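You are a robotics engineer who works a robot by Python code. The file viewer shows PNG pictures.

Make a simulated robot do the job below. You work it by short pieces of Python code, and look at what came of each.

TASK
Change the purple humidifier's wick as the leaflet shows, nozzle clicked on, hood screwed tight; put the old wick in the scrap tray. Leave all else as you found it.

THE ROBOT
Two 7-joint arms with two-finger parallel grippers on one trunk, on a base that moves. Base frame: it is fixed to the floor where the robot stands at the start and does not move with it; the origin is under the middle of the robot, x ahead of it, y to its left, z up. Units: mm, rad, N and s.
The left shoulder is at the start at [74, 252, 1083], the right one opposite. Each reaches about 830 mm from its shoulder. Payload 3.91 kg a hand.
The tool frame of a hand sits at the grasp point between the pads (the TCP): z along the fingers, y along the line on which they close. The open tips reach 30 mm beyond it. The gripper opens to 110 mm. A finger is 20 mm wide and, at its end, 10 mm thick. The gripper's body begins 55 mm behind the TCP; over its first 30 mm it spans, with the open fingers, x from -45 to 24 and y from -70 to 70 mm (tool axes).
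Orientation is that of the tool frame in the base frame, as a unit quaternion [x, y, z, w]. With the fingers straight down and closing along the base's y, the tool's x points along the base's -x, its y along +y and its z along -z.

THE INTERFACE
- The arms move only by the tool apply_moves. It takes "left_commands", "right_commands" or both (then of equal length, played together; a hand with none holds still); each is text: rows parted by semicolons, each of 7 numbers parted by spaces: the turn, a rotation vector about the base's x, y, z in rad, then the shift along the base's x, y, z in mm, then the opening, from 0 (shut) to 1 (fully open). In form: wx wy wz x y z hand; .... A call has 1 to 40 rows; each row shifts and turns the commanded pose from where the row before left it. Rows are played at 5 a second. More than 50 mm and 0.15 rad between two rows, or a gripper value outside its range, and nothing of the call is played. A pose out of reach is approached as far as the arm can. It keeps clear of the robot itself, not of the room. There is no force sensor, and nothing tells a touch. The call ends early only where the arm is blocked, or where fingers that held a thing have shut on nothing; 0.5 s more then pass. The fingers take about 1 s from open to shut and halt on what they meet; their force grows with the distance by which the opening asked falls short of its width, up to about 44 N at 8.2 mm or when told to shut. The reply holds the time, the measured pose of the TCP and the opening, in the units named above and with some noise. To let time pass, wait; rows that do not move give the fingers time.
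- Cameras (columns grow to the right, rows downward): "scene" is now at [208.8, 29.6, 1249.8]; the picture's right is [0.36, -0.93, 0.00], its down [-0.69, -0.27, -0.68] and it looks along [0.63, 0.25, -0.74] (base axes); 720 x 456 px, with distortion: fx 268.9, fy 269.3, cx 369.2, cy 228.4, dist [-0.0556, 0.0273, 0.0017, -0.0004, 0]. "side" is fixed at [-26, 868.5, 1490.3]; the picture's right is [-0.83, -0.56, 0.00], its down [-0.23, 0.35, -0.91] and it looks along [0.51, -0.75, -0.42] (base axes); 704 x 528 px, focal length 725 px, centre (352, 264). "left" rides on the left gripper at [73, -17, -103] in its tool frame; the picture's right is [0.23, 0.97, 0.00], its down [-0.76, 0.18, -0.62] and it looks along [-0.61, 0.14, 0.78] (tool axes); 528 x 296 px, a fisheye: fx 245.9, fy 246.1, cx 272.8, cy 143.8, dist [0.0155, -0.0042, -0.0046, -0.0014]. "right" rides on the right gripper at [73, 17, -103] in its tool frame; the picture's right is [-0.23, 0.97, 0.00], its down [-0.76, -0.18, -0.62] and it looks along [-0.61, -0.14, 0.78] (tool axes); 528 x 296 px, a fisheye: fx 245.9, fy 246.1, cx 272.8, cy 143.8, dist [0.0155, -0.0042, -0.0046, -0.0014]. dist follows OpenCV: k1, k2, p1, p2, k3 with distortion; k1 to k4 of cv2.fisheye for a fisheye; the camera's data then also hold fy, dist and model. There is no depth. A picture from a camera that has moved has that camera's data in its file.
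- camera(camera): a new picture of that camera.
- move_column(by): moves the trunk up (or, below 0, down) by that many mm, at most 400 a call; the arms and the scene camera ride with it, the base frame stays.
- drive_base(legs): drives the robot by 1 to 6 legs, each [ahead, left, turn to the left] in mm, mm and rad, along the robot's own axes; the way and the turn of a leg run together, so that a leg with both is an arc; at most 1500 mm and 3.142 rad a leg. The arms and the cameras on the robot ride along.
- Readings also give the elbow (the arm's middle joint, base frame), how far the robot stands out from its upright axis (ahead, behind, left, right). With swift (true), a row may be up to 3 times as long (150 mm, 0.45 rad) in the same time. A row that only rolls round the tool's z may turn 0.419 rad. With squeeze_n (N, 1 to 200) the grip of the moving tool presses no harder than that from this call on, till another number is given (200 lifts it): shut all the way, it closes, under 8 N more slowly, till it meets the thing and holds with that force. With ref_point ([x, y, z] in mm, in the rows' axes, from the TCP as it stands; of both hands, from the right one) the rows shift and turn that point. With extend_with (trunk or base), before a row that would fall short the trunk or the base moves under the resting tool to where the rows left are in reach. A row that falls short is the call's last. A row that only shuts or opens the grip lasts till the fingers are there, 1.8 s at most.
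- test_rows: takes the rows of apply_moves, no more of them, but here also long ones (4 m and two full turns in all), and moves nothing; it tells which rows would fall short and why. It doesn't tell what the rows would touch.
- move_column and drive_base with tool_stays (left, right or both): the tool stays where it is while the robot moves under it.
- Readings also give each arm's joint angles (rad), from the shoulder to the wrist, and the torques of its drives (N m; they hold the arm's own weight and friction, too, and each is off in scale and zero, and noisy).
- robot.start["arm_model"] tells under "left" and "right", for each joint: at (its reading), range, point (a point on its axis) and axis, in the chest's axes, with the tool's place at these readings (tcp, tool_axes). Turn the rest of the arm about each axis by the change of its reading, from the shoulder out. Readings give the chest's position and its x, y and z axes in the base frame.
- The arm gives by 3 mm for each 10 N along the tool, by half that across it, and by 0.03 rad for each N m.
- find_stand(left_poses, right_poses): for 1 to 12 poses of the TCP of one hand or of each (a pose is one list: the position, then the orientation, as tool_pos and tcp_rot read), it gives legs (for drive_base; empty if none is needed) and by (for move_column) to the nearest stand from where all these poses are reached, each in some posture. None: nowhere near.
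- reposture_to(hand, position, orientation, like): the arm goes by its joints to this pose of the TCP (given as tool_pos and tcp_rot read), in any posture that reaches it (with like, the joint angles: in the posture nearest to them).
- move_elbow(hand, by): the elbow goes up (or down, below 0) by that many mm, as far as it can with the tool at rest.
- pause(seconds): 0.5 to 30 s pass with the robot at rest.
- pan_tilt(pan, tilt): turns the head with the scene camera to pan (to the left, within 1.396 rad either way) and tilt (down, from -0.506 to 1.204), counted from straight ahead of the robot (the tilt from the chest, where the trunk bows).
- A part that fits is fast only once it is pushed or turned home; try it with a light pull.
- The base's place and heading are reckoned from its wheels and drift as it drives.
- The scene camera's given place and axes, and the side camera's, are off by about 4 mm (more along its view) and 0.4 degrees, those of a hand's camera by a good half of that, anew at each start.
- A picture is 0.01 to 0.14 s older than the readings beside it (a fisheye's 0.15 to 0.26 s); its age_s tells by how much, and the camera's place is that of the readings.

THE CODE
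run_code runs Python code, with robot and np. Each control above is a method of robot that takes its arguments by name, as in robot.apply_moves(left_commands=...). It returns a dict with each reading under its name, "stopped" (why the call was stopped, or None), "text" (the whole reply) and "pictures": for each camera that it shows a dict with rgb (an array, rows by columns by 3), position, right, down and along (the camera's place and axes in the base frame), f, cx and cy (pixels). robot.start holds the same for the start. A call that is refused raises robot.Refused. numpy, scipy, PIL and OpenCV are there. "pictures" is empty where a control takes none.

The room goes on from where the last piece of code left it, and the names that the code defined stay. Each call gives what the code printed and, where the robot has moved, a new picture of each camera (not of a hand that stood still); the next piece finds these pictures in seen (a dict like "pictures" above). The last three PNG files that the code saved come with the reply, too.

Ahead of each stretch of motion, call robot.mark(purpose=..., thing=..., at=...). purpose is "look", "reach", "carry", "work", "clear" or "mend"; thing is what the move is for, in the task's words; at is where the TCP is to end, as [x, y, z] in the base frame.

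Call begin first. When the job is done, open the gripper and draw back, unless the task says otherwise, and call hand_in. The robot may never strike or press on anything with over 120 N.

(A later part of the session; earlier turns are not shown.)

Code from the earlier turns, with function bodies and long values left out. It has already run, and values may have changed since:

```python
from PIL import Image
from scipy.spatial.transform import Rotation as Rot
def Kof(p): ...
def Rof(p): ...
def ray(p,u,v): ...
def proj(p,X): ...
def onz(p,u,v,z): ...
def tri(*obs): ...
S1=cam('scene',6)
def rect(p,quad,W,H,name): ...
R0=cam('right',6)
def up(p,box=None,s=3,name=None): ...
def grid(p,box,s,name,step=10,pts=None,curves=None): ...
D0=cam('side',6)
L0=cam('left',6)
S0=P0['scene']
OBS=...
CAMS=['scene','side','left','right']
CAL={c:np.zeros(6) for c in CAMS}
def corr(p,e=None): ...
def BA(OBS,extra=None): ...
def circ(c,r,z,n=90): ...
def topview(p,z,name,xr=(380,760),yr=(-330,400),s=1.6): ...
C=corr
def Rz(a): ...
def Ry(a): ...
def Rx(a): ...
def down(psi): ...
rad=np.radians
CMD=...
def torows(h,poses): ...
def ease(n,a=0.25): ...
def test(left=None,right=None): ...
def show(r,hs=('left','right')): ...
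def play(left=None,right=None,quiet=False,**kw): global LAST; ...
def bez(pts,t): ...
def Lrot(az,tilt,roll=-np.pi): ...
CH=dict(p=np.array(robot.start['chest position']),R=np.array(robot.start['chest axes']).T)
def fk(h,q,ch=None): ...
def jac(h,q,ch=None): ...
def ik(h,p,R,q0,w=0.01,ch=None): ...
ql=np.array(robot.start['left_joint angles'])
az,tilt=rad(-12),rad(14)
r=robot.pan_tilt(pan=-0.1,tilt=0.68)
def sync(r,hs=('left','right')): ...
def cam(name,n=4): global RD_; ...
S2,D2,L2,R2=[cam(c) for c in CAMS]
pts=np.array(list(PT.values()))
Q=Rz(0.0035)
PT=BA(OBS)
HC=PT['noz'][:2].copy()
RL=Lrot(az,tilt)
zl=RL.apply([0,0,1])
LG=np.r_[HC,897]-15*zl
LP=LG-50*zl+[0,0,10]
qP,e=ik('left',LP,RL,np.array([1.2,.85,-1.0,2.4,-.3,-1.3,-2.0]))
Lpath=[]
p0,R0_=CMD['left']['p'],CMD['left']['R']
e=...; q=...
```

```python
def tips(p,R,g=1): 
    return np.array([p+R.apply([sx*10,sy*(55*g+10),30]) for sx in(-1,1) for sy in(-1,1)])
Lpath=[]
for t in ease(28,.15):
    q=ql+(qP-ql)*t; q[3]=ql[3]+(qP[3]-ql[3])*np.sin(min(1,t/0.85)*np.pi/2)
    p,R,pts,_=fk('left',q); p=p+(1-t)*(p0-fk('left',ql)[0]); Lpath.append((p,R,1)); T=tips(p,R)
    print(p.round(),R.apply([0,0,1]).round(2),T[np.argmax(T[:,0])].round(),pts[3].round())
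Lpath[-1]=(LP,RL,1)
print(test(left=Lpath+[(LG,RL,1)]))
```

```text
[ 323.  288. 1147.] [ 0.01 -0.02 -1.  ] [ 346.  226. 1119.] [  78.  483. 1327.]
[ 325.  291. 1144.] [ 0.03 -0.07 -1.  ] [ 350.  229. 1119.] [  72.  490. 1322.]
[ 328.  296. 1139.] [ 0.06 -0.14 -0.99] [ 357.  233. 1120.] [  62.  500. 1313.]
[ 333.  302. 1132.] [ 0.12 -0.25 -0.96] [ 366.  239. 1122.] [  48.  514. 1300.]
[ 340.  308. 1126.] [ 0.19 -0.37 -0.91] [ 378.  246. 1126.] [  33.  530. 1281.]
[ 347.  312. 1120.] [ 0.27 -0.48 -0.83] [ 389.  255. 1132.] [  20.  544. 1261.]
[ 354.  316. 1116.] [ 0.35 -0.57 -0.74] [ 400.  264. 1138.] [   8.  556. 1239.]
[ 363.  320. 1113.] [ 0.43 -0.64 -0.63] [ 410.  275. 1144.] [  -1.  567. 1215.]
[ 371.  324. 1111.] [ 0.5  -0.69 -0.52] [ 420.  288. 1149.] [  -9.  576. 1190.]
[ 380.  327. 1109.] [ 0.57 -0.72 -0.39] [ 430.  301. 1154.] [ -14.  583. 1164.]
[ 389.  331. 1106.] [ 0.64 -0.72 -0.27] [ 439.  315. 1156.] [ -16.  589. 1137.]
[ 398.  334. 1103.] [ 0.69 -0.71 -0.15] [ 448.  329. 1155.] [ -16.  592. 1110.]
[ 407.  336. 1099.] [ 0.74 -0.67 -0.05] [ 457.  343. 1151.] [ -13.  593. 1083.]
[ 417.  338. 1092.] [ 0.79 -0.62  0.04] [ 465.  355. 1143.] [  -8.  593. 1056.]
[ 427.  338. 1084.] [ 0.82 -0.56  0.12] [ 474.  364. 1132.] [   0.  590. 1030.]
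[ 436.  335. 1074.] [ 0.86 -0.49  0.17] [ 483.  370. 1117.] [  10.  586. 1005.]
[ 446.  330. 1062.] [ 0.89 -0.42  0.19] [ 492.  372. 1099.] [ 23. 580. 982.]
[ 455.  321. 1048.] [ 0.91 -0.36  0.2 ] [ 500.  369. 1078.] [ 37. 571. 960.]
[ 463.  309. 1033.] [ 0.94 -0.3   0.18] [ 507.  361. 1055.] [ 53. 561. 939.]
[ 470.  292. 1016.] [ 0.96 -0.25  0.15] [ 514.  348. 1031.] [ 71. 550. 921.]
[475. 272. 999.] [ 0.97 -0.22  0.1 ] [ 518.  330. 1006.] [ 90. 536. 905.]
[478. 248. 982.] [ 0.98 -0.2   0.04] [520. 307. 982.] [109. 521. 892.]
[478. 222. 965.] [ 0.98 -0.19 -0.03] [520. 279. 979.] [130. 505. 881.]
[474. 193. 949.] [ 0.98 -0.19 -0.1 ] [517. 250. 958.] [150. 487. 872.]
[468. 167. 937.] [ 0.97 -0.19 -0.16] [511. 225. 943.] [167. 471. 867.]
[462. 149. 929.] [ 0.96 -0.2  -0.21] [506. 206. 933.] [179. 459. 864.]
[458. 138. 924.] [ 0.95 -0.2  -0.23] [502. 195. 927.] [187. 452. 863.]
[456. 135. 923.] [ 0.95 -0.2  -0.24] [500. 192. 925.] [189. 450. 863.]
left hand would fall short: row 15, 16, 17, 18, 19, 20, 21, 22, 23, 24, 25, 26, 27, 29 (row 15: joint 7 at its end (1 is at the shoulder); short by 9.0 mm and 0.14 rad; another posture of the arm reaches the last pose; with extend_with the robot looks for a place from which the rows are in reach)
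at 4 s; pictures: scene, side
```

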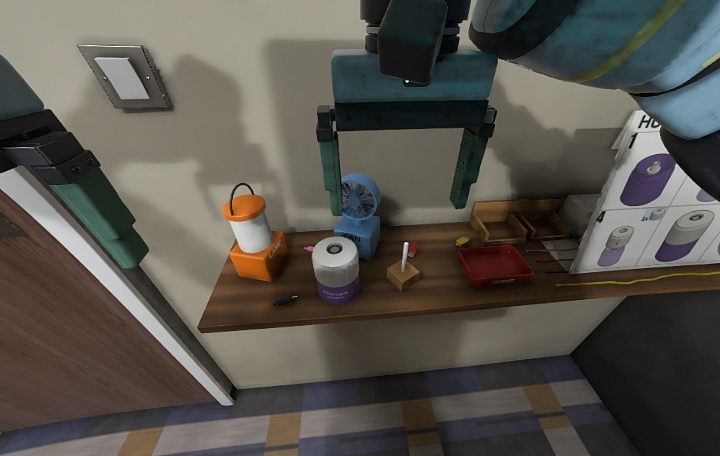

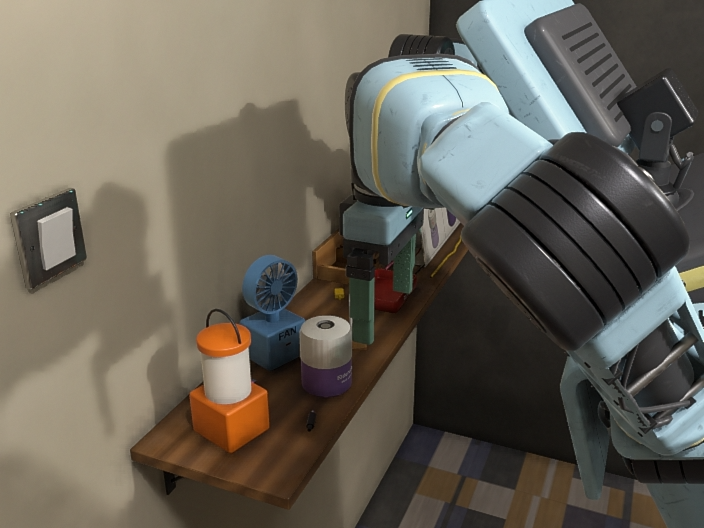

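```python
import time
from scipy.spatial.transform import RotationSpline
SH=fk('left',ql)[2][1];print(SH)
rng=np.random.default_rng(0)
def rbez(Rs,t):
    while len(Rs)>1: Rs=[Rot.from_rotvec((b*a.inv()).as_rotvec()*t)*a for a,b in zip(Rs,Rs[1:])]
    return Rs[0]
def clear(path):
    m=1e9
    for p,R,g in path:
        for T in tips(p,R,g):
            if T[2]<1070: m=min(m,np.hypot(T[0]-560,T[1]-284)-53)
            if T[2]<985: m=min(m,(np.hypot(*(T[:2]-HC))-39)*2.2)
    return m
def mkL(x,n=28):
    Rm=Rot.from_rotvec(x[:3])*rbez([R0_,Lrot(rad(-60),rad(25),-np.pi*.8),RL],.5)
    return [(bez([p0,np.array([400,280,1050])+x[3:6],np.array([410,150,930])+x[6:9],LP],t),rbez([R0_,Rm,RL],t**x[9]),1) for t in ease(n,.15)]
cands=[]
for i in range(1500):
    x=np.r_[rng.normal(0,.7,3),rng.normal(0,40,3),rng.normal(0,25,3),rng.uniform(.8,1.8)]
    P=mkL(x,14); d=min(np.linalg.norm(p-190*R.apply([0,0,1])-SH) for p,R,g in P)
    if d<272 or clear(P)<30: continue
    L=sum((b[1]*a[1].inv()).magnitude() for a,b in zip(P,P[1:]))+sum(np.linalg.norm(b[0]-a[0]) for a,b in zip(P,P[1:]))/150
    cands.append((L,x))
cands.sort(key=lambda c:c[0]);print(len(cands))
t0=time.time();good=[]
for L,x in cands[:40]:
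    s=test(left=mkL(x)+[(LG,RL,1)]); print(round(L,2),x[:3].round(2),s[:60],s[s.find('('):][:70])
    if 'short' not in s: good.append(x)
    if time.time()-t0>60: break
```

```text
[  22.9772  261.2216 1083.026 ]
523
4.72 [-0.05 -0.03 -0.02] left hand would fall short: row 29 (row 29: joint 1, 2 at it (row 29: joint 1, 2 at its end (1 is at the shoulder); short by 45.0 m
4.76 [0.37 0.35 0.14] left hand would fall short: row 23, 24, 25, 26, 27, 28, 29 ( (row 23: joint 1, 5 at its end (1 is at the shoulder); short by 7.0 mm
4.76 [0.45 0.23 0.04] left hand would fall short: row 22, 23, 24, 25, 26, 27, 28,  (row 22: joint 1, 5 at its end (1 is at the shoulder); short by 4.0 mm
4.79 [ 0.08  0.4  -0.31] left hand would fall short: row 29 (row 29: joint 1, 2 at it (row 29: joint 1, 2 at its end (1 is at the shoulder); short by 45.0 m
4.8 [0.16 0.47 0.67] left hand would fall short: row 23, 24, 25, 26, 27, 28, 29 ( (row 23: joint 1, 5 at its end (1 is at the shoulder); short by 8.0 mm
4.8 [0.48 0.56 0.42] left hand would fall short: row 23, 24, 25, 26, 27, 28, 29 ( (row 23: joint 1, 5 at its end (1 is at the shoulder); short by 6.0 mm
4.81 [ 0.13 -0.17  0.07] left hand would fall short: row 29 (row 29: joint 1, 2 at it (row 29: joint 1, 2 at its end (1 is at the shoulder); short by 45.0 m
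4.81 [-0.26  0.38  0.42] left hand would fall short: row 29 (row 29: joint 1, 2 at it (row 29: joint 1, 2 at its end (1 is at the shoulder); short by 45.0 m
4.82 [0.14 0.41 0.11] left hand would fall short: row 29 (row 29: joint 1, 2 at it (row 29: joint 1, 2 at its end (1 is at the shoulder); short by 45.0 m
4.84 [-0.63 -0.23  0.4 ] left hand would fall short: row 29 (row 29: joint 1, 2 at it (row 29: joint 1, 2 at its end (1 is at the shoulder); short by 45.0 m
4.85 [-0.02 -0.04 -0.28] left hand would fall short: row 29 (row 29: joint 1, 2 at it (row 29: joint 1, 2 at its end (1 is at the shoulder); short by 45.0 m
4.85 [-0.55 -0.09  0.02] left hand would fall short: row 29 (row 29: joint 1, 2 at it (row 29: joint 1, 2 at its end (1 is at the shoulder); short by 45.0 m
4.85 [-0.27 -0.07  0.09] left hand would fall short: row 29 (row 29: joint 1, 2 at it (row 29: joint 1, 2 at its end (1 is at the shoulder); short by 44.0 m
4.86 [ 0.51  0.54 -0.39] left hand would fall short: row 29 (row 29: joint 1, 2 at it (row 29: joint 1, 2 at its end (1 is at the shoulder); short by 45.0 m
4.86 [-0.34 -0.45 -0.17] left hand would fall short: row 29 (row 29: joint 1, 2 at it (row 29: joint 1, 2 at its end (1 is at the shoulder); short by 45.0 m
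4.87 [ 0.15  0.67 -0.11] left hand would fall short: row 29 (row 29: joint 1, 2 at it (row 29: joint 1, 2 at its end (1 is at the shoulder); short by 45.0 m
4.87 [-0.13  0.09 -0.31] left hand would fall short: row 29 (row 29: joint 1, 2 at it (row 29: joint 1, 2 at its end (1 is at the shoulder); short by 45.0 m
4.87 [-0.04 -0.08 -0.14] left hand would fall short: row 29 (row 29: joint 1, 2 at it (row 29: joint 1, 2 at its end (1 is at the shoulder); short by 45.0 m
4.87 [-0.02 -0.1  -0.41] left hand would fall short: row 29 (row 29: joint 1, 2 at it (row 29: joint 1, 2 at its end (1 is at the shoulder); short by 45.0 m
4.87 [-0.13 -0.12 -0.13] left hand would fall short: row 29 (row 29: joint 1, 2 at it (row 29: joint 1, 2 at its end (1 is at the shoulder); short by 45.0 m
4.87 [-0.21 -0.36 -0.03] left hand would fall short: row 29 (row 29: joint 1, 2 at it (row 29: joint 1, 2 at its end (1 is at the shoulder); short by 45.0 m
4.87 [0.89 0.48 0.11] left hand would fall short: row 24, 25, 26, 27, 28, 29 (row  (row 24: joint 1, 5 at its end (1 is at the shoulder); short by 8.0 mm
4.87 [0.2  0.5  0.45] left hand would fall short: row 24, 25, 26, 27, 28, 29 (row  (row 24: joint 1, 5 at its end (1 is at the shoulder); short by 7.0 mm
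4.88 [ 0.12  0.43 -0.11] left hand would fall short: row 29 (row 29: joint 1, 2 at it (row 29: joint 1, 2 at its end (1 is at the shoulder); short by 45.0 m
4.88 [ 0.09 -0.09  0.45] left hand would fall short: row 22, 23, 24, 25, 26, 27, 28,  (row 22: joint 1, 5 at its end (1 is at the shoulder); short by 6.0 mm
4.88 [-0.5   0.56  0.32] left hand would fall short: row 29 (row 29: joint 1, 2 at it (row 29: joint 1, 2 at its end (1 is at the shoulder); short by 45.0 m
4.88 [0.63 0.12 0.2 ] left hand would fall short: row 23, 24, 25, 26, 27, 28, 29 ( (row 23: joint 1, 5 at its end (1 is at the shoulder); short by 3.0 mm
4.88 [ 0.25 -0.25 -0.63] left hand would fall short: row 29 (row 29: joint 1, 2 at it (row 29: joint 1, 2 at its end (1 is at the shoulder); short by 45.0 m
4.88 [-0.23 -0.59  0.19] left hand would fall short: row 29 (row 29: joint 1, 2 at it (row 29: joint 1, 2 at its end (1 is at the shoulder); short by 45.0 m
4.88 [ 0.7   0.38 -0.26] left hand would fall short: row 24, 25, 26, 27, 28, 29 (row  (row 24: joint 1, 5 at its end (1 is at the shoulder); short by 13.0 m
4.88 [0.52 0.27 0.03] left hand would fall short: row 24, 25, 26, 27, 28, 29 (row  (row 24: joint 1, 5 at its end (1 is at the shoulder); short by 11.0 m
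4.88 [-0.33 -0.73 -0.45] left hand would fall short: row 15, 16, 17, 18, 19, 20, 21,  (row 15: joint 1 at its end (1 is at the shoulder); short by 4.0 mm an
4.88 [-0.43 -0.39 -0.42] left hand would fall short: row 29 (row 29: joint 1, 2 at it (row 29: joint 1, 2 at its end (1 is at the shoulder); short by 44.0 m
4.88 [-0.47  0.42  0.64] left hand would fall short: row 29 (row 29: joint 1, 2 at it (row 29: joint 1, 2 at its end (1 is at the shoulder); short by 45.0 m
4.89 [ 0.46 -0.04 -0.33] left hand would fall short: row 29 (row 29: joint 1, 2 at it (row 29: joint 1, 2 at its end (1 is at the shoulder); short by 45.0 m
4.9 [0.32 0.46 0.53] left hand would fall short: row 24, 25, 26, 27, 28, 29 (row  (row 24: joint 1, 5 at its end (1 is at the shoulder); short by 11.0 m
4.9 [-0.61  0.78  0.62] left hand would fall short: row 29 (row 29: joint 1, 2 at it (row 29: joint 1, 2 at its end (1 is at the shoulder); short by 45.0 m
4.9 [ 0.07  0.4  -0.35] left hand would fall short: row 29 (row 29: joint 1, 2 at it (row 29: joint 1, 2 at its end (1 is at the shoulder); short by 45.0 m
4.9 [0.64 0.62 0.04] left hand would fall short: row 23, 24, 25, 26, 27, 28, 29 ( (row 23: joint 1, 5 at its end (1 is at the shoulder); short by 3.0 mm
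4.9 [-0.39  0.34 -0.78] left hand would fall short: row 29 (row 29: joint 1, 2 at it (row 29: joint 1, 2 at its end (1 is at the shoulder); short by 45.0 m
at 4 s; pictures: scene, side
```

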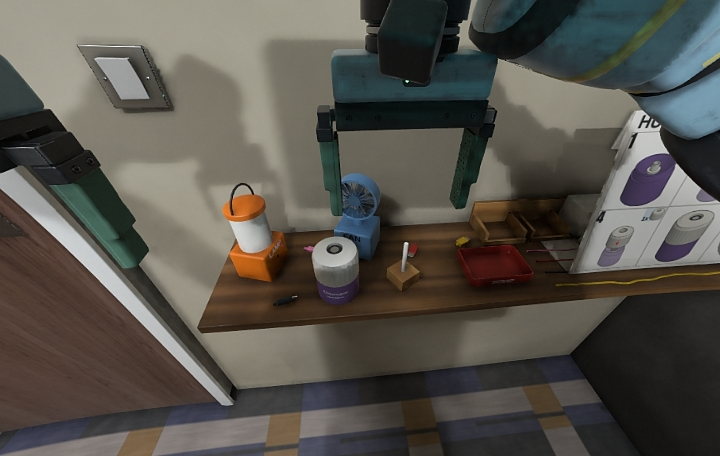

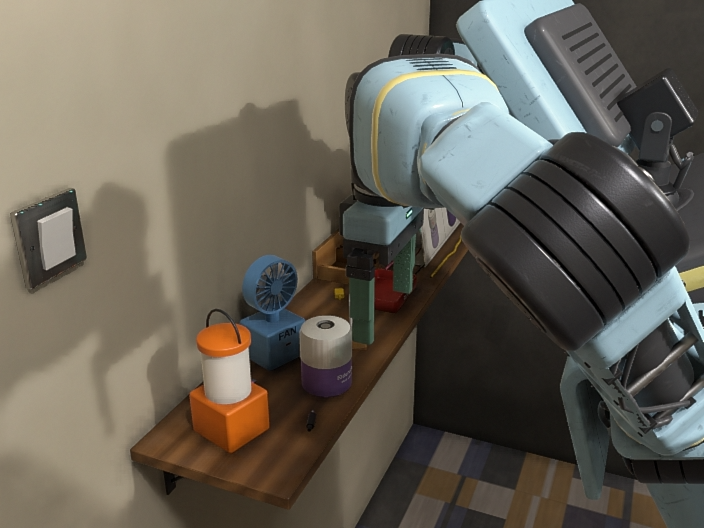

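```python
for pt,az_,ti in[([410,150,925],-40,14),([400,140,920],-45,12),([420,150,915],-30,10),([410,135,930],-45,14),([425,140,915],-20,10)]:
    R=Lrot(rad(az_),rad(ti));pt=np.array(pt,float)
    qT,e=ik('left',pt,R,np.array([1.2,.8,-1.2,2.4,-.1,-1.,-2.0]))
    P=[(*fk('left',ql+(qT-ql)*t)[:2],1) for t in np.linspace(0,1,30)]
    u=(pt-p0)/np.linalg.norm(pt-p0)
    print(pt,az_,qT.round(2),round(e,3),'lamp',round(min(np.hypot(T[0]-560,T[1]-284)-53 for p,R,g in P for T in tips(p,R))),'hum',round(min(np.hypot(*(T[:2]-HC))-39 for p,R,g in P for T in tips(p,R))),'dev',round(max(np.linalg.norm(np.cross(p-p0,u)) for p,_,_ in P)),'zmin',round(min(T[2] for p,R,g in P for T in tips(p,R))),'elbow',fk('left',qT)[2][3].round())
```

```text
[410. 150. 925.] -40 [ 1.4   0.97 -1.26  2.46  0.14 -0.62 -2.15] 0.0 lamp 8 hum 32 dev 109 zmin 908 elbow [136. 546. 950.]
[400. 140. 920.] -45 [ 1.4   0.98 -1.31  2.45  0.1  -0.5  -2.15] 0.0 lamp 15 hum 26 dev 107 zmin 904 elbow [133. 548. 952.]
[420. 150. 915.] -30 [ 1.22  0.86 -1.2   2.46 -0.15 -0.79 -2.04] 0.0 lamp 5 hum 40 dev 126 zmin 900 elbow [132. 522. 906.]
[410. 135. 930.] -45 [ 1.48  0.95 -1.32  2.44  0.22 -0.55 -2.19] 0.0 lamp 4 hum 15 dev 109 zmin 913 elbow [150. 545. 961.]
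[425. 140. 915.] -20 [ 1.18  0.71 -1.21  2.47 -0.28 -1.07 -2.03] 0.0 lamp 1 hum 21 dev 146 zmin 900 elbow [152. 487. 874.]
at 4 s; pictures: none, as the robot has not moved
```

```python
for pt,az_,ti in[([370,170,910],-50,10),([360,150,910],-55,10),([380,150,905],-45,8),([375,140,900],-45,5),([385,150,900],-38,5)]:
  for q0 in([1.2,.8,-1.2,2.4,-.1,-1.,-2.0],[.8,.6,-.9,2.4,-.1,-1.,-2.0]):
    R=Lrot(rad(az_),rad(ti));pt=np.array(pt,float)
    qT,e=ik('left',pt,R,np.array(q0))
    P=[(*fk('left',ql+(qT-ql)*t)[:2],1) for t in np.linspace(0,1,30)]
    u=(pt-p0)/np.linalg.norm(pt-p0)
    print(pt,az_,qT.round(2),round(e,3),'lamp',round(min(np.hypot(T[0]-560,T[1]-284)-53 for p,R,g in P for T in tips(p,R))),'hum',round(min(np.hypot(*(T[:2]-HC))-39 for p,R,g in P for T in tips(p,R))),'dev',round(max(np.linalg.norm(np.cross(p-p0,u)) for p,_,_ in P)),'zmin',round(min(T[2] for p,R,g in P for T in tips(p,R))),'elbow',fk('left',qT)[2][3].round())
```

```text
[370. 170. 910.] -50 [ 1.33  1.15 -1.31  2.46 -0.01 -0.24 -2.08] 0.0 lamp 49 hum 63 dev 97 zmin 895 elbow [ 84. 572. 975.]
[370. 170. 910.] -50 [ 1.24  1.14 -1.21  2.46  0.15 -0.24 -2.25] 0.0 lamp 48 hum 63 dev 89 zmin 895 elbow [ 78. 569. 964.]
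[360. 150. 910.] -55 [ 1.44  1.12 -1.42  2.46  0.02 -0.2  -2.11] 0.0 lamp 53 hum 56 dev 100 zmin 895 elbow [100. 569. 979.]
[360. 150. 910.] -55 [ 1.37  1.12 -1.35  2.46  0.16 -0.21 -2.27] 0.0 lamp 51 hum 56 dev 93 zmin 895 elbow [ 96. 568. 971.]
[380. 150. 905.] -45 [ 1.2   1.03 -1.23  2.46 -0.14 -0.4  -2.05] 0.0 lamp 38 hum 48 dev 109 zmin 891 elbow [ 95. 552. 935.]
[380. 150. 905.] -45 [ 1.07  1.   -1.08  2.46  0.03 -0.39 -2.25] 0.0 lamp 37 hum 48 dev 101 zmin 891 elbow [ 83. 544. 916.]
[375. 140. 900.] -45 [ 1.09  0.99 -1.17  2.45 -0.26 -0.37 -2.01] 0.0 lamp 42 hum 47 dev 118 zmin 887 elbow [ 87. 541. 913.]
[375. 140. 900.] -45 [ 0.98  0.96 -1.05  2.45 -0.1  -0.36 -2.21] 0.0 lamp 42 hum 47 dev 109 zmin 887 elbow [ 75. 534. 897.]
[385. 150. 900.] -38 [ 1.05  0.96 -1.14  2.46 -0.34 -0.51 -1.96] 0.0 lamp 36 hum 52 dev 120 zmin 887 elbow [ 85. 536. 903.]
[385. 150. 900.] -38 [ 0.9   0.91 -0.97  2.46 -0.17 -0.48 -2.19] 0.0 lamp 37 hum 52 dev 110 zmin 887 elbow [ 66. 522. 878.]
at 4 s; pictures: none, as the robot has not moved
```

```python
R=Lrot(rad(-54),rad(10));pt=np.array([364,155,914.])
qT,e=ik('left',pt,R,np.array([1.2,.8,-1.2,2.4,-.1,-1.,-2.0]));print(qT,e)
robot.mark(purpose='reach',thing="purple humidifier's tank",at=LG.round().tolist())
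r=robot.reposture_to(hand='left',position=pt.tolist(),orientation=R.as_quat().tolist(),like=qT.tolist())
print(r['text']);LAST=r
sync(r,('left',))
```

```text
[ 1.43868229  1.13083423 -1.40840993  2.45888859  0.03228126 -0.21006634 -2.1063171 ] 8.262260445096024e-05
time_s: 9.2
left_tool_pos: [363.8, 154.9, 913.7]
left_tcp_rot: [0.684, -0.348, 0.572, 0.291]
left_opening: 109.7
left_joint angles: [1.463, 1.129, -1.429, 2.459, 0.021, -0.215, -2.087]
left_joint torques: [13.01, 3.22, 4.54, 2.88, -0.19, 0.5, -0.12]
left_elbow: [101.7, 569.9, 984.7]
right_tool_pos: [431.9, 26.3, 1144.8]
right_tcp_rot: [-0.098, 0.995, 0.0, 0.0]
right_opening: 110.0
right_joint angles: [2.449, 0.326, -1.208, 1.667, -1.175, 1.983, -1.656]
right_joint torques: [17.4, 0.58, 8.7, -0.57, -0.17, -0.01, -0.15]
right_elbow: [434.4, -252.4, 1202.2]
trunk travel left (down, up): [-347.0, 167.0]
robot x, y, heading: [1.7, 0.4, 0.199]
stands out: [478.0, 307.0, 605.0, 402.0]
chest position: [56.0, 10.8, 1092.8]
chest axes: [[0.8408, 0.1693, -0.5142], [-0.1974, 0.9803, 0.0001], [0.5041, 0.1014, 0.8577]]
head pan, tilt: [-0.098, 0.681]
at 9 s; pictures: scene, left, side
```

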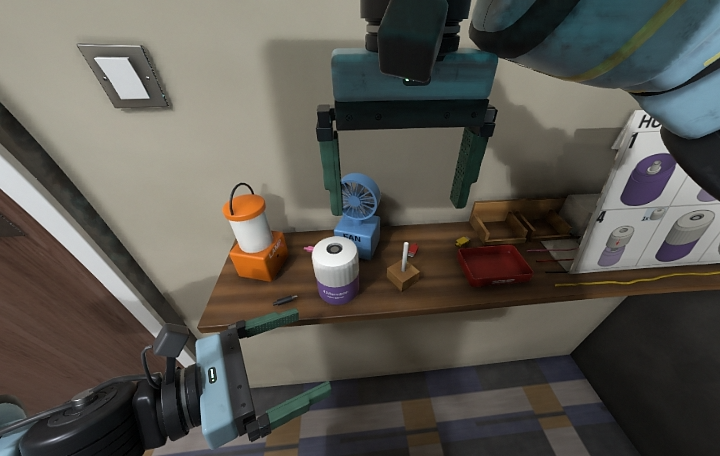

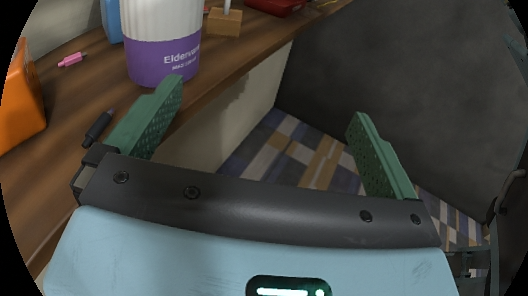

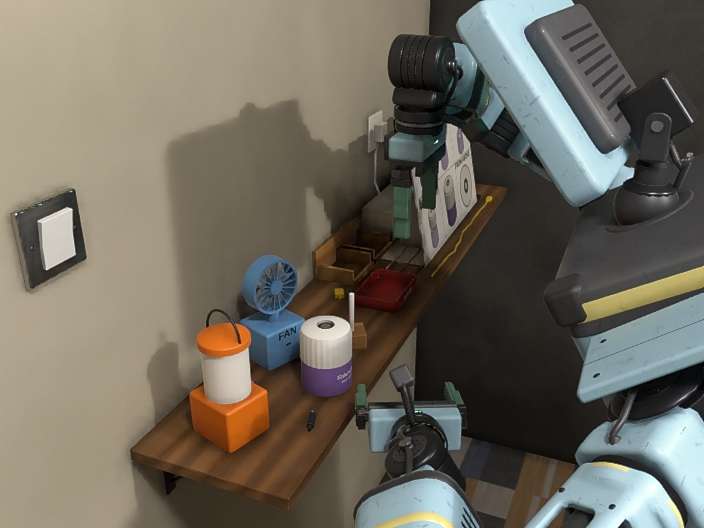

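```python
S3,D3,L3,R3=[cam(c) for c in CAMS]
ZS=866.5
def humi(c): return [circ(c,38,ZS),circ(c,39,915.5),circ(c,36,961),circ(c,12.5,966)]
def box(p,R,x,y,z,n=15):
    out=[]
    for t in np.linspace(0,1,n):
        for a in(0,1):
            for b in(0,1):
                out+=[[x[0]+(x[1]-x[0])*t,y[a],z[b]],[x[a],y[0]+(y[1]-y[0])*t,z[b]],[x[a],y[b],z[0]+(z[1]-z[0])*t]]
    return p+R.apply(out)
grid(C(L3),(60,0,260,160),5,'a.png',pts=np.array(list(PT.values())),curves=humi(HC))
grid(C(D3),(360,80,490,250),6,'b.png',curves=[box(CMD['right']['p'],CMD['right']['R'],(-45,24),(-70,70),(-85,-55))],pts=tips(CMD['right']['p'],CMD['right']['R']))
grid(C(D3),(335,350,485,490),6,'c.png',curves=[box(CMD['left']['p'],CMD['left']['R'],(-45,24),(-70,70),(-85,-55))],pts=tips(CMD['left']['p'],CMD['left']['R']))
```

```text
at 9 s; pictures: a.png, b.png, c.png
```

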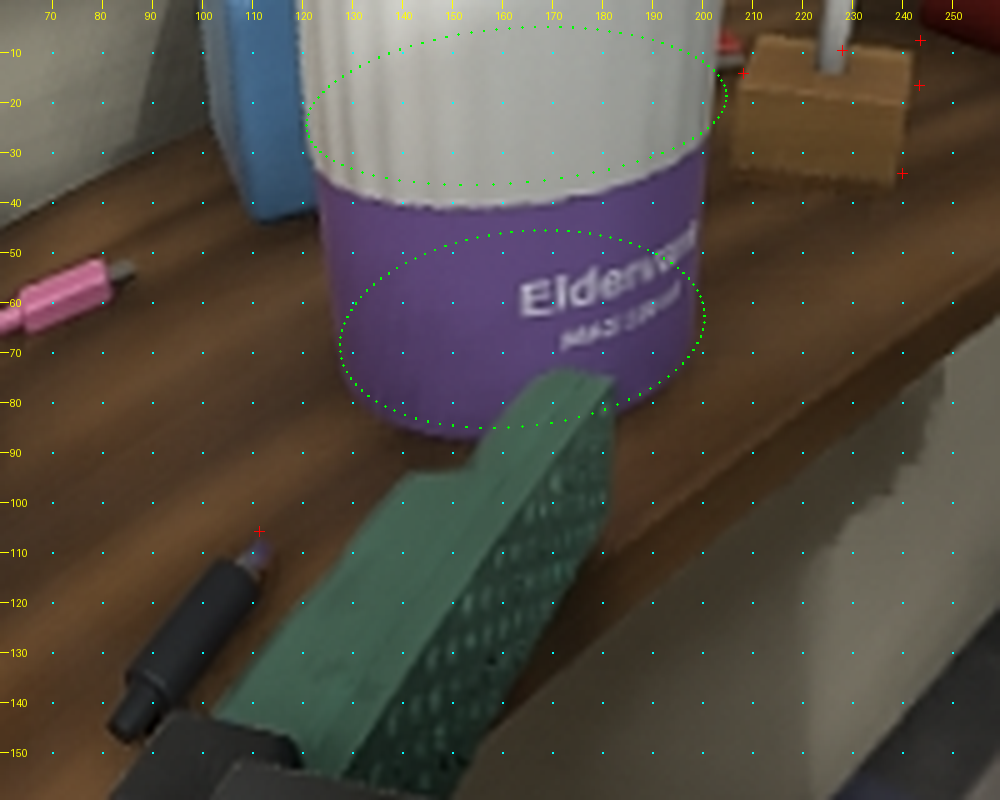

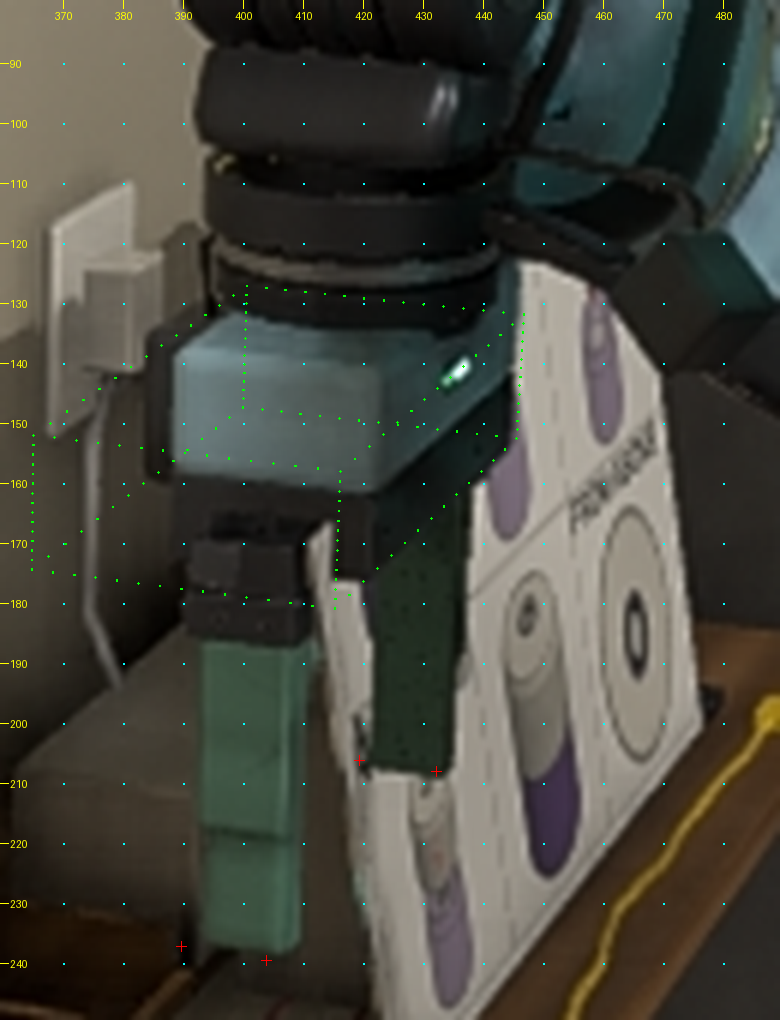

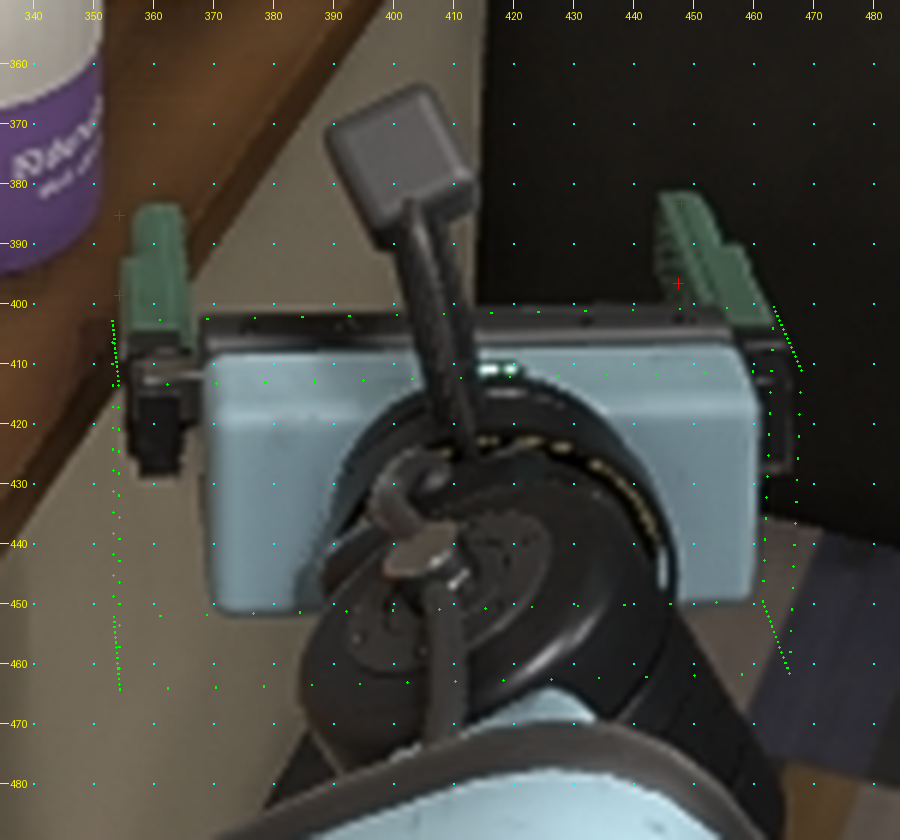

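```python
def itips(h,g=None):
    p,R=CMD[h]['p'],CMD[h]['R']; w=(g if g is not None else LAST[h+'_opening'])/2
    return np.array([p+R.apply([sx*10,sy*w,30]) for sy in(-1,1) for sx in(1,-1)])
def side_by(ims,name):
    W=sum(i.width for i in ims);H=max(i.height for i in ims);o=Image.new('RGB',(W,H));x=0
    for i in ims: o.paste(i,(x,0));x+=i.width
    o.save(name)
def bright(p,g=.6):
    q=dict(p);q['rgb']=(255*(p['rgb']/255.)**g).astype(np.uint8);return q
side_by([grid(bright(C(L3)),(155,60,205,125),7,None,pts=itips('left')),grid(bright(C(L3)),(330,95,380,160),7,None,pts=itips('left')),grid(bright(C(R3)),(165,95,215,160),7,None,pts=itips('right')),grid(bright(C(R3)),(345,55,395,120),7,None,pts=itips('right'))],'a.png')
side_by([grid(bright(C(S3)),(310,180,360,245),7,None,pts=itips('right')),grid(bright(C(S3)),(435,175,485,240),7,None,pts=itips('right')),grid(bright(C(S3)),(270,290,350,410),7,None,pts=itips('left'))],'b.png')
grid(C(L3),(190,0,260,50),12,'c.png')
print(proj(C(L3),itips('left')),proj(C(R3),itips('right')),proj(C(S3),itips('right')),proj(C(S3),itips('left')))
```

```text
[[183.31296713  73.7224174 ]
 [182.06380304 102.29720583]
 [355.74166321 109.20872265]
 [344.21726915 133.48200104]] [[186.37587806 110.85501872]
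 [198.05367292 134.91094466]
 [358.6422808   74.81719043]
 [360.07424088 103.31034499]] [[455.66452498 206.6125137 ]
 [449.02484999 195.75924982]
 [343.58828762 212.90218326]
 [343.13239763 201.31488382]] [[297.96204251 311.42695349]
 [297.9550886  319.86991374]
 [327.85798491 378.64257082]
 [326.855604   386.54795215]]
at 9 s; pictures: a.png, b.png, c.png
```

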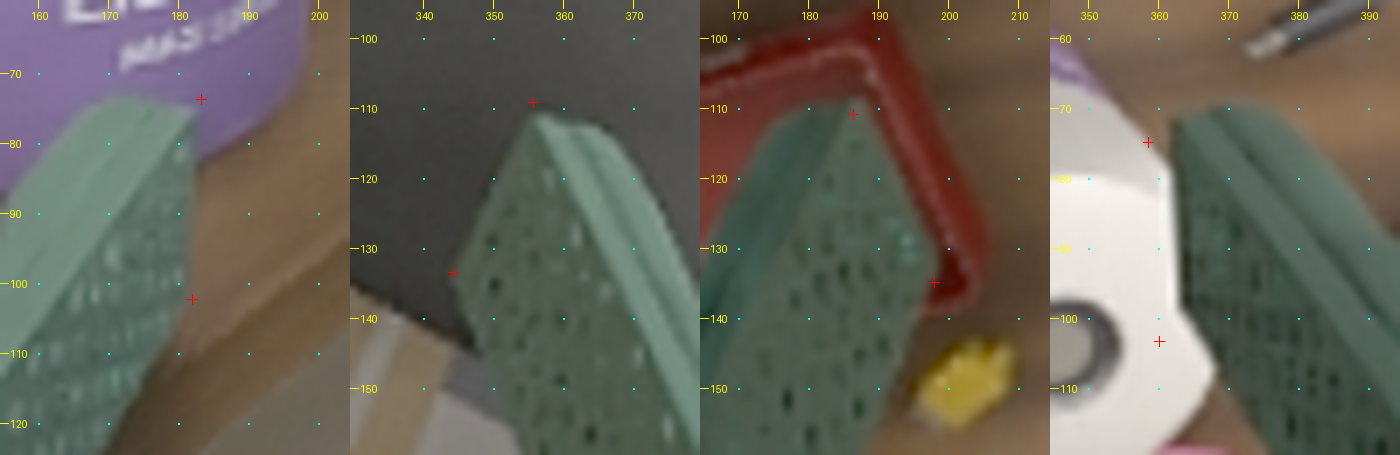

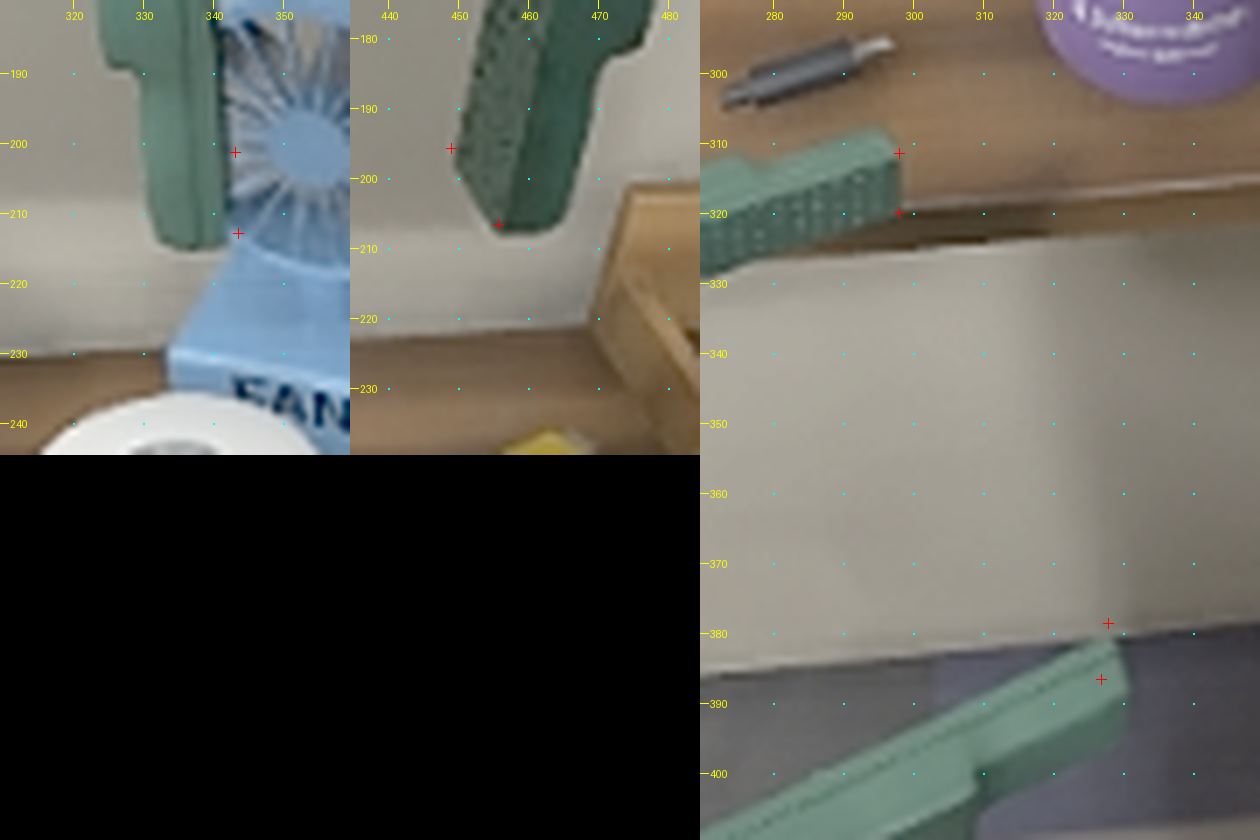

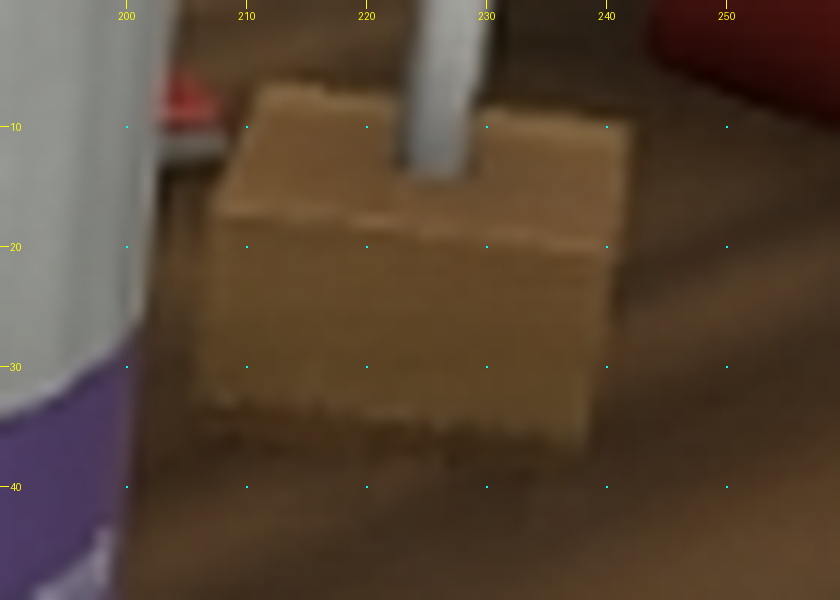

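```python
def itips(h,g=None):
    p,R=np.array(LAST[h+'_tool_pos']),Rot.from_quat(LAST[h+'_tcp_rot']); w=(g if g is not None else LAST[h+'_opening'])/2
    return np.array([p+R.apply([sx*9.7,sy*w,29.8]) for sy in(-1,1) for sx in(1,-1)])
TL,TR=itips('left',110),itips('right',110)
KN=[(L3,TL[0],182.6,75.0),(L3,TL[1],181.5,102.5),(L3,TL[2],355.8,110.6),(L3,TL[3],344.2,134),
(R3,TR[0],187.4,108.1),(R3,TR[1],198.6,131.5),(R3,TR[2],361.7,71.2),(R3,TR[3],362.9,99),
(S3,TR[0],455.3,207.8),(S3,TR[1],449.5,197.5),(S3,TR[2],342,214.7),(S3,TL[0],297.6,311.7),(S3,TL[1],297.8,320),(S3,TL[2],328,380)]
for n,uv in[('b1',(240.6,20.2)),('b1b',(238,36.7)),('b2',(242.2,9.5)),('b3',(207,16.7)),('wbase',(226,12.8)),('pen',(112.3,108))]: OBS[n].append((L3,*uv))
def extra(E,X):
    res=[]
    for p,Y,u,v in KN: res+=list((proj(corr(p,E[p['cam']]),Y)[0]-[u,v])/0.6)
    return res
PT=BA(OBS,extra)
print(np.round(np.array(extra(CAL,PT)).reshape(-1,2)*.6,1).tolist())
HC=PT['noz'][:2].copy();ZS=PT['b1b'][2]
def humi(c): return [circ(c,38,ZS),circ(c,39,ZS+48),circ(c,36,ZS+94),circ(c,12.5,ZS+99)]
side_by([grid(C(L3),(110,0,220,100),5,None,curves=humi(HC)),grid(C(R3),(295,45,385,135),6,None,curves=humi(HC)),grid(C(S3),(305,225,365,315),6,None,curves=humi(HC))],'a.png')
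```

```text
scene [ 0.3919  0.6305 -7.8818 -0.01    0.0042  0.0021]
side [ 1.538  -0.0401  0.2115 -0.001   0.0019 -0.0009]
left [ 0.9473 -0.3722 -1.4796  0.0001  0.0007 -0.0002]
right [-0.8787  2.7088  2.8066  0.0024 -0.0005  0.0013]
noz [521.2 121.1 960.5] [0.5, 0.1, 0.2, 0.3, 1.4, 0.3, 0.4]
wtop [556.5   4.  951.6] [0.6, 0.5, 0.4, 0.2, 0.3]
wbase [553.7   3.7 886.9] [0.1, 0.5, 0.2, 0.3, 0.1, 0.0, 0.4]
b1 [524.7   4.5 886.8] [0.3, 0.2, 0.5, 0.6, 0.1, 0.3, 0.5]
b1b [523.7   5.1 862.6] [0.4, 0.4, 0.3, 0.3, 0.5, 0.2, 0.1]
b2 [553.2 -26.9 886.4] [0.7, 0.3, 0.0, 0.5, 0.2, 0.4, 0.2]
b3 [556.1  34.6 885.8] [0.2, 0.2, 0.3, 0.2, 0.5, 0.2]
pen [492.2 192.9 864.9] [0.4, 1.5, 0.2, 0.5, 0.6, 0.2, 0.4, 0.6]
fanc [600.3  69.9 921.8] [0.5, 0.4, 0.4, 0.1]
[[0.3, 0.0], [0.2, 0.2], [-0.4, -0.1], [-0.0, -0.0], [-0.2, -0.2], [-0.1, 0.3], [-0.1, 0.2], [0.1, 0.6], [0.2, -0.1], [-0.5, -0.6], [0.6, -0.5], [-0.7, 0.3], [-0.8, 0.1], [-0.9, -0.1]]
at 9 s; pictures: a.png
```

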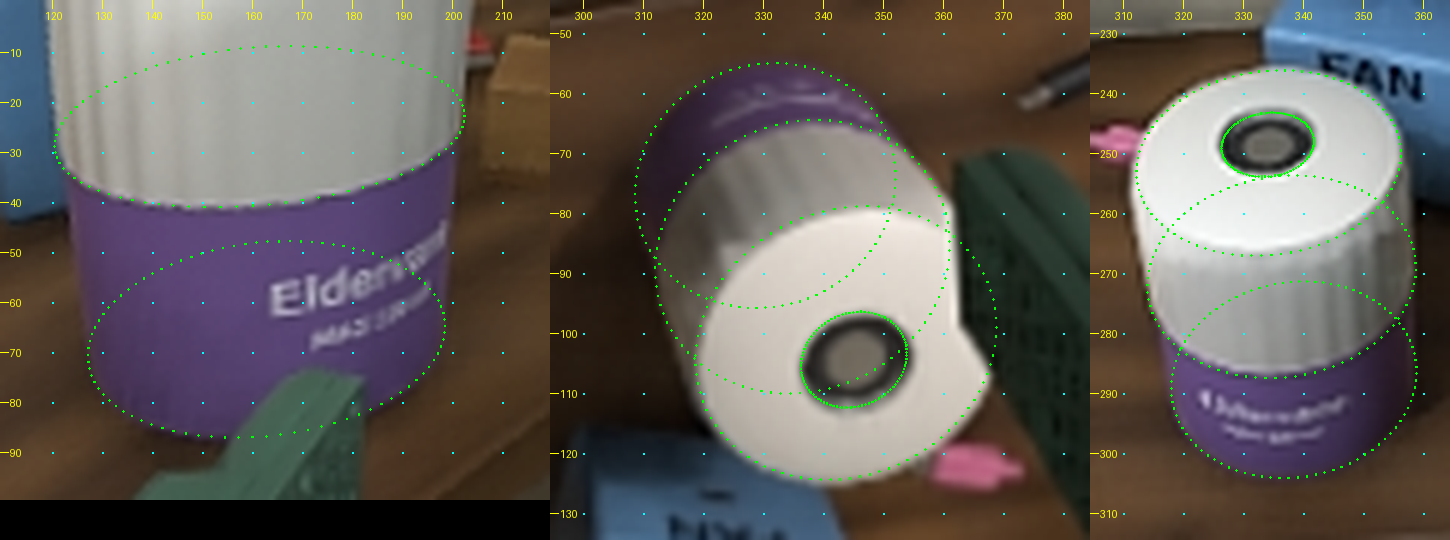

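```python
LG=np.r_[HC,892]-15*zl
pl,Rl=CMD['left']['p'],CMD['left']['R']
def yaw(R): 
    x=R.apply([-1,0,0]); return np.arctan2(x[1],x[0])
n=34
def sm(t,a=0,b=1):
    t=np.clip((t-a)/(b-a),0,1);return t*t*(3-2*t)
Lpath=[(bez([pl,LG-110*zl+[0,0,-8],LG-60*zl,LG],t),rbez([Rl,RL],sm(t,0,.65)),1) for t in ease(22,.25)]
Lpath+=[Lpath[-1]]*(n-22)
print(min(np.hypot(*(T[:2]-HC))-39 for p,R,g in Lpath for T in tips(p,R)))
psi0=yaw(CMD['right']['R']);pr=CMD['right']['p'];print(psi0)
for PS in(-4.6,-4.2):
    Rpath=[(bez([pr,np.r_[HC,1120],np.r_[HC,1015]],t),down(psi0+(PS-psi0)*t),1) for t in ease(n,.08)]
    print(test(left=Lpath,right=Rpath))
    ex=[(np.r_[HC,952],down(a),1) for a in np.arange(PS,1.5,.3)]
    print(len(Rpath[1::2]),test(left=Lpath[1::2]+[Lpath[-1]]*len(ex),right=Rpath[1::2]+ex))
```

```text
26.025894369101906
0.19635163841042075
every row is in reach
17 right hand would fall short: row 38 (row 38: joint 7 at its end (1 is at the shoulder); short by 1.0 mm and 0.087 rad; another posture of the arm reaches the last pose; with extend_with the robot looks for a place from which the rows are in reach)
every row is in reach
17 every row is in reach
at 9 s; pictures: scene, side
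```

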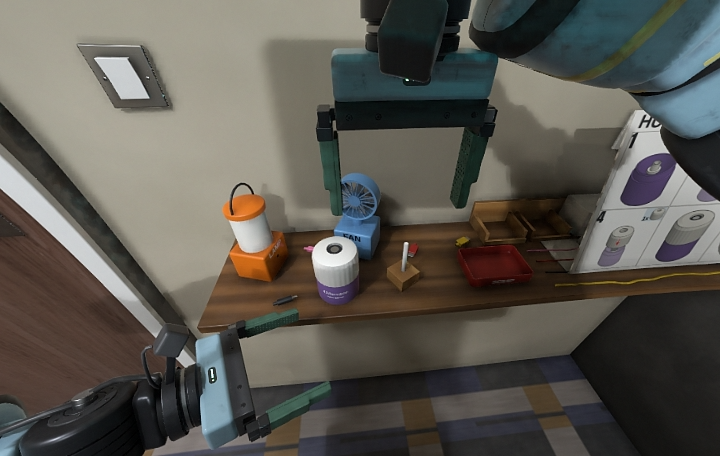

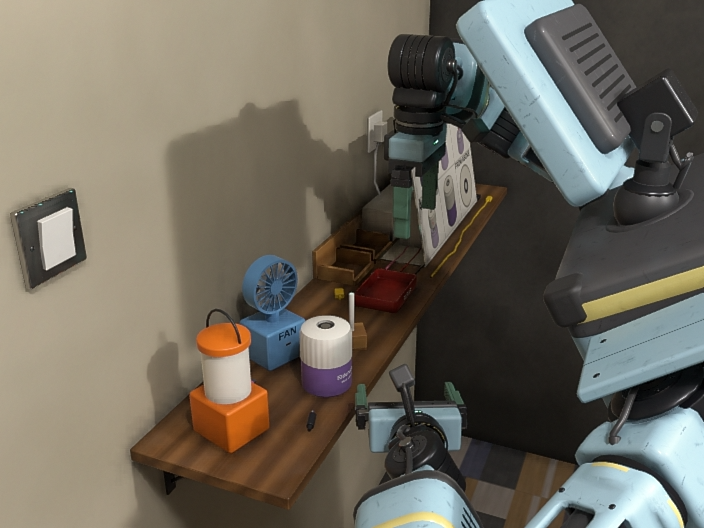

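```python
PS=-4.6
Rpath=[(bez([pr,np.r_[HC,1120],np.r_[HC,1010]],t),down(psi0+(PS-psi0)*t),1) for t in ease(36,.08)]
Lpath+=[Lpath[-1]]*2
robot.mark(purpose='reach',thing="purple humidifier's tank and hood",at=np.r_[HC,952].round().tolist())
r=play(left=Lpath,right=Rpath)
S4,D4,L4,R4=[cam(c) for c in CAMS]
grid(C(L4),(150,0,400,200),4,'a.png',curves=humi(HC));grid(C(R4),(170,20,380,200),5,'b.png',curves=humi(HC),pts=[PT['noz']])
```

```text
t 16.8 stopped None
  left [507.4, 124.8, 895.8] err [0.5 0.7 0.2] [-0.002 -0.002 -0.003] open 109.7 
    q [1.339, 0.522, -1.255, 2.182, -0.216, -1.159, -1.979] tq [16.88, -0.08, 5.08, 3.67, -0.72, 0.37, -0.08]
  right [518.9, 121.9, 1010.1] err [-2.3  0.8  0.1] [-0.003 -0.     0.004] open 110.0 
    q [2.697, 0.016, -2.086, 1.3, -0.853, 1.332, 2.691] tq [19.3, 4.09, 7.66, -3.1, -0.28, -0.03, -0.18]
at 17 s; pictures: scene, right, left, side, a.png, b.png
```

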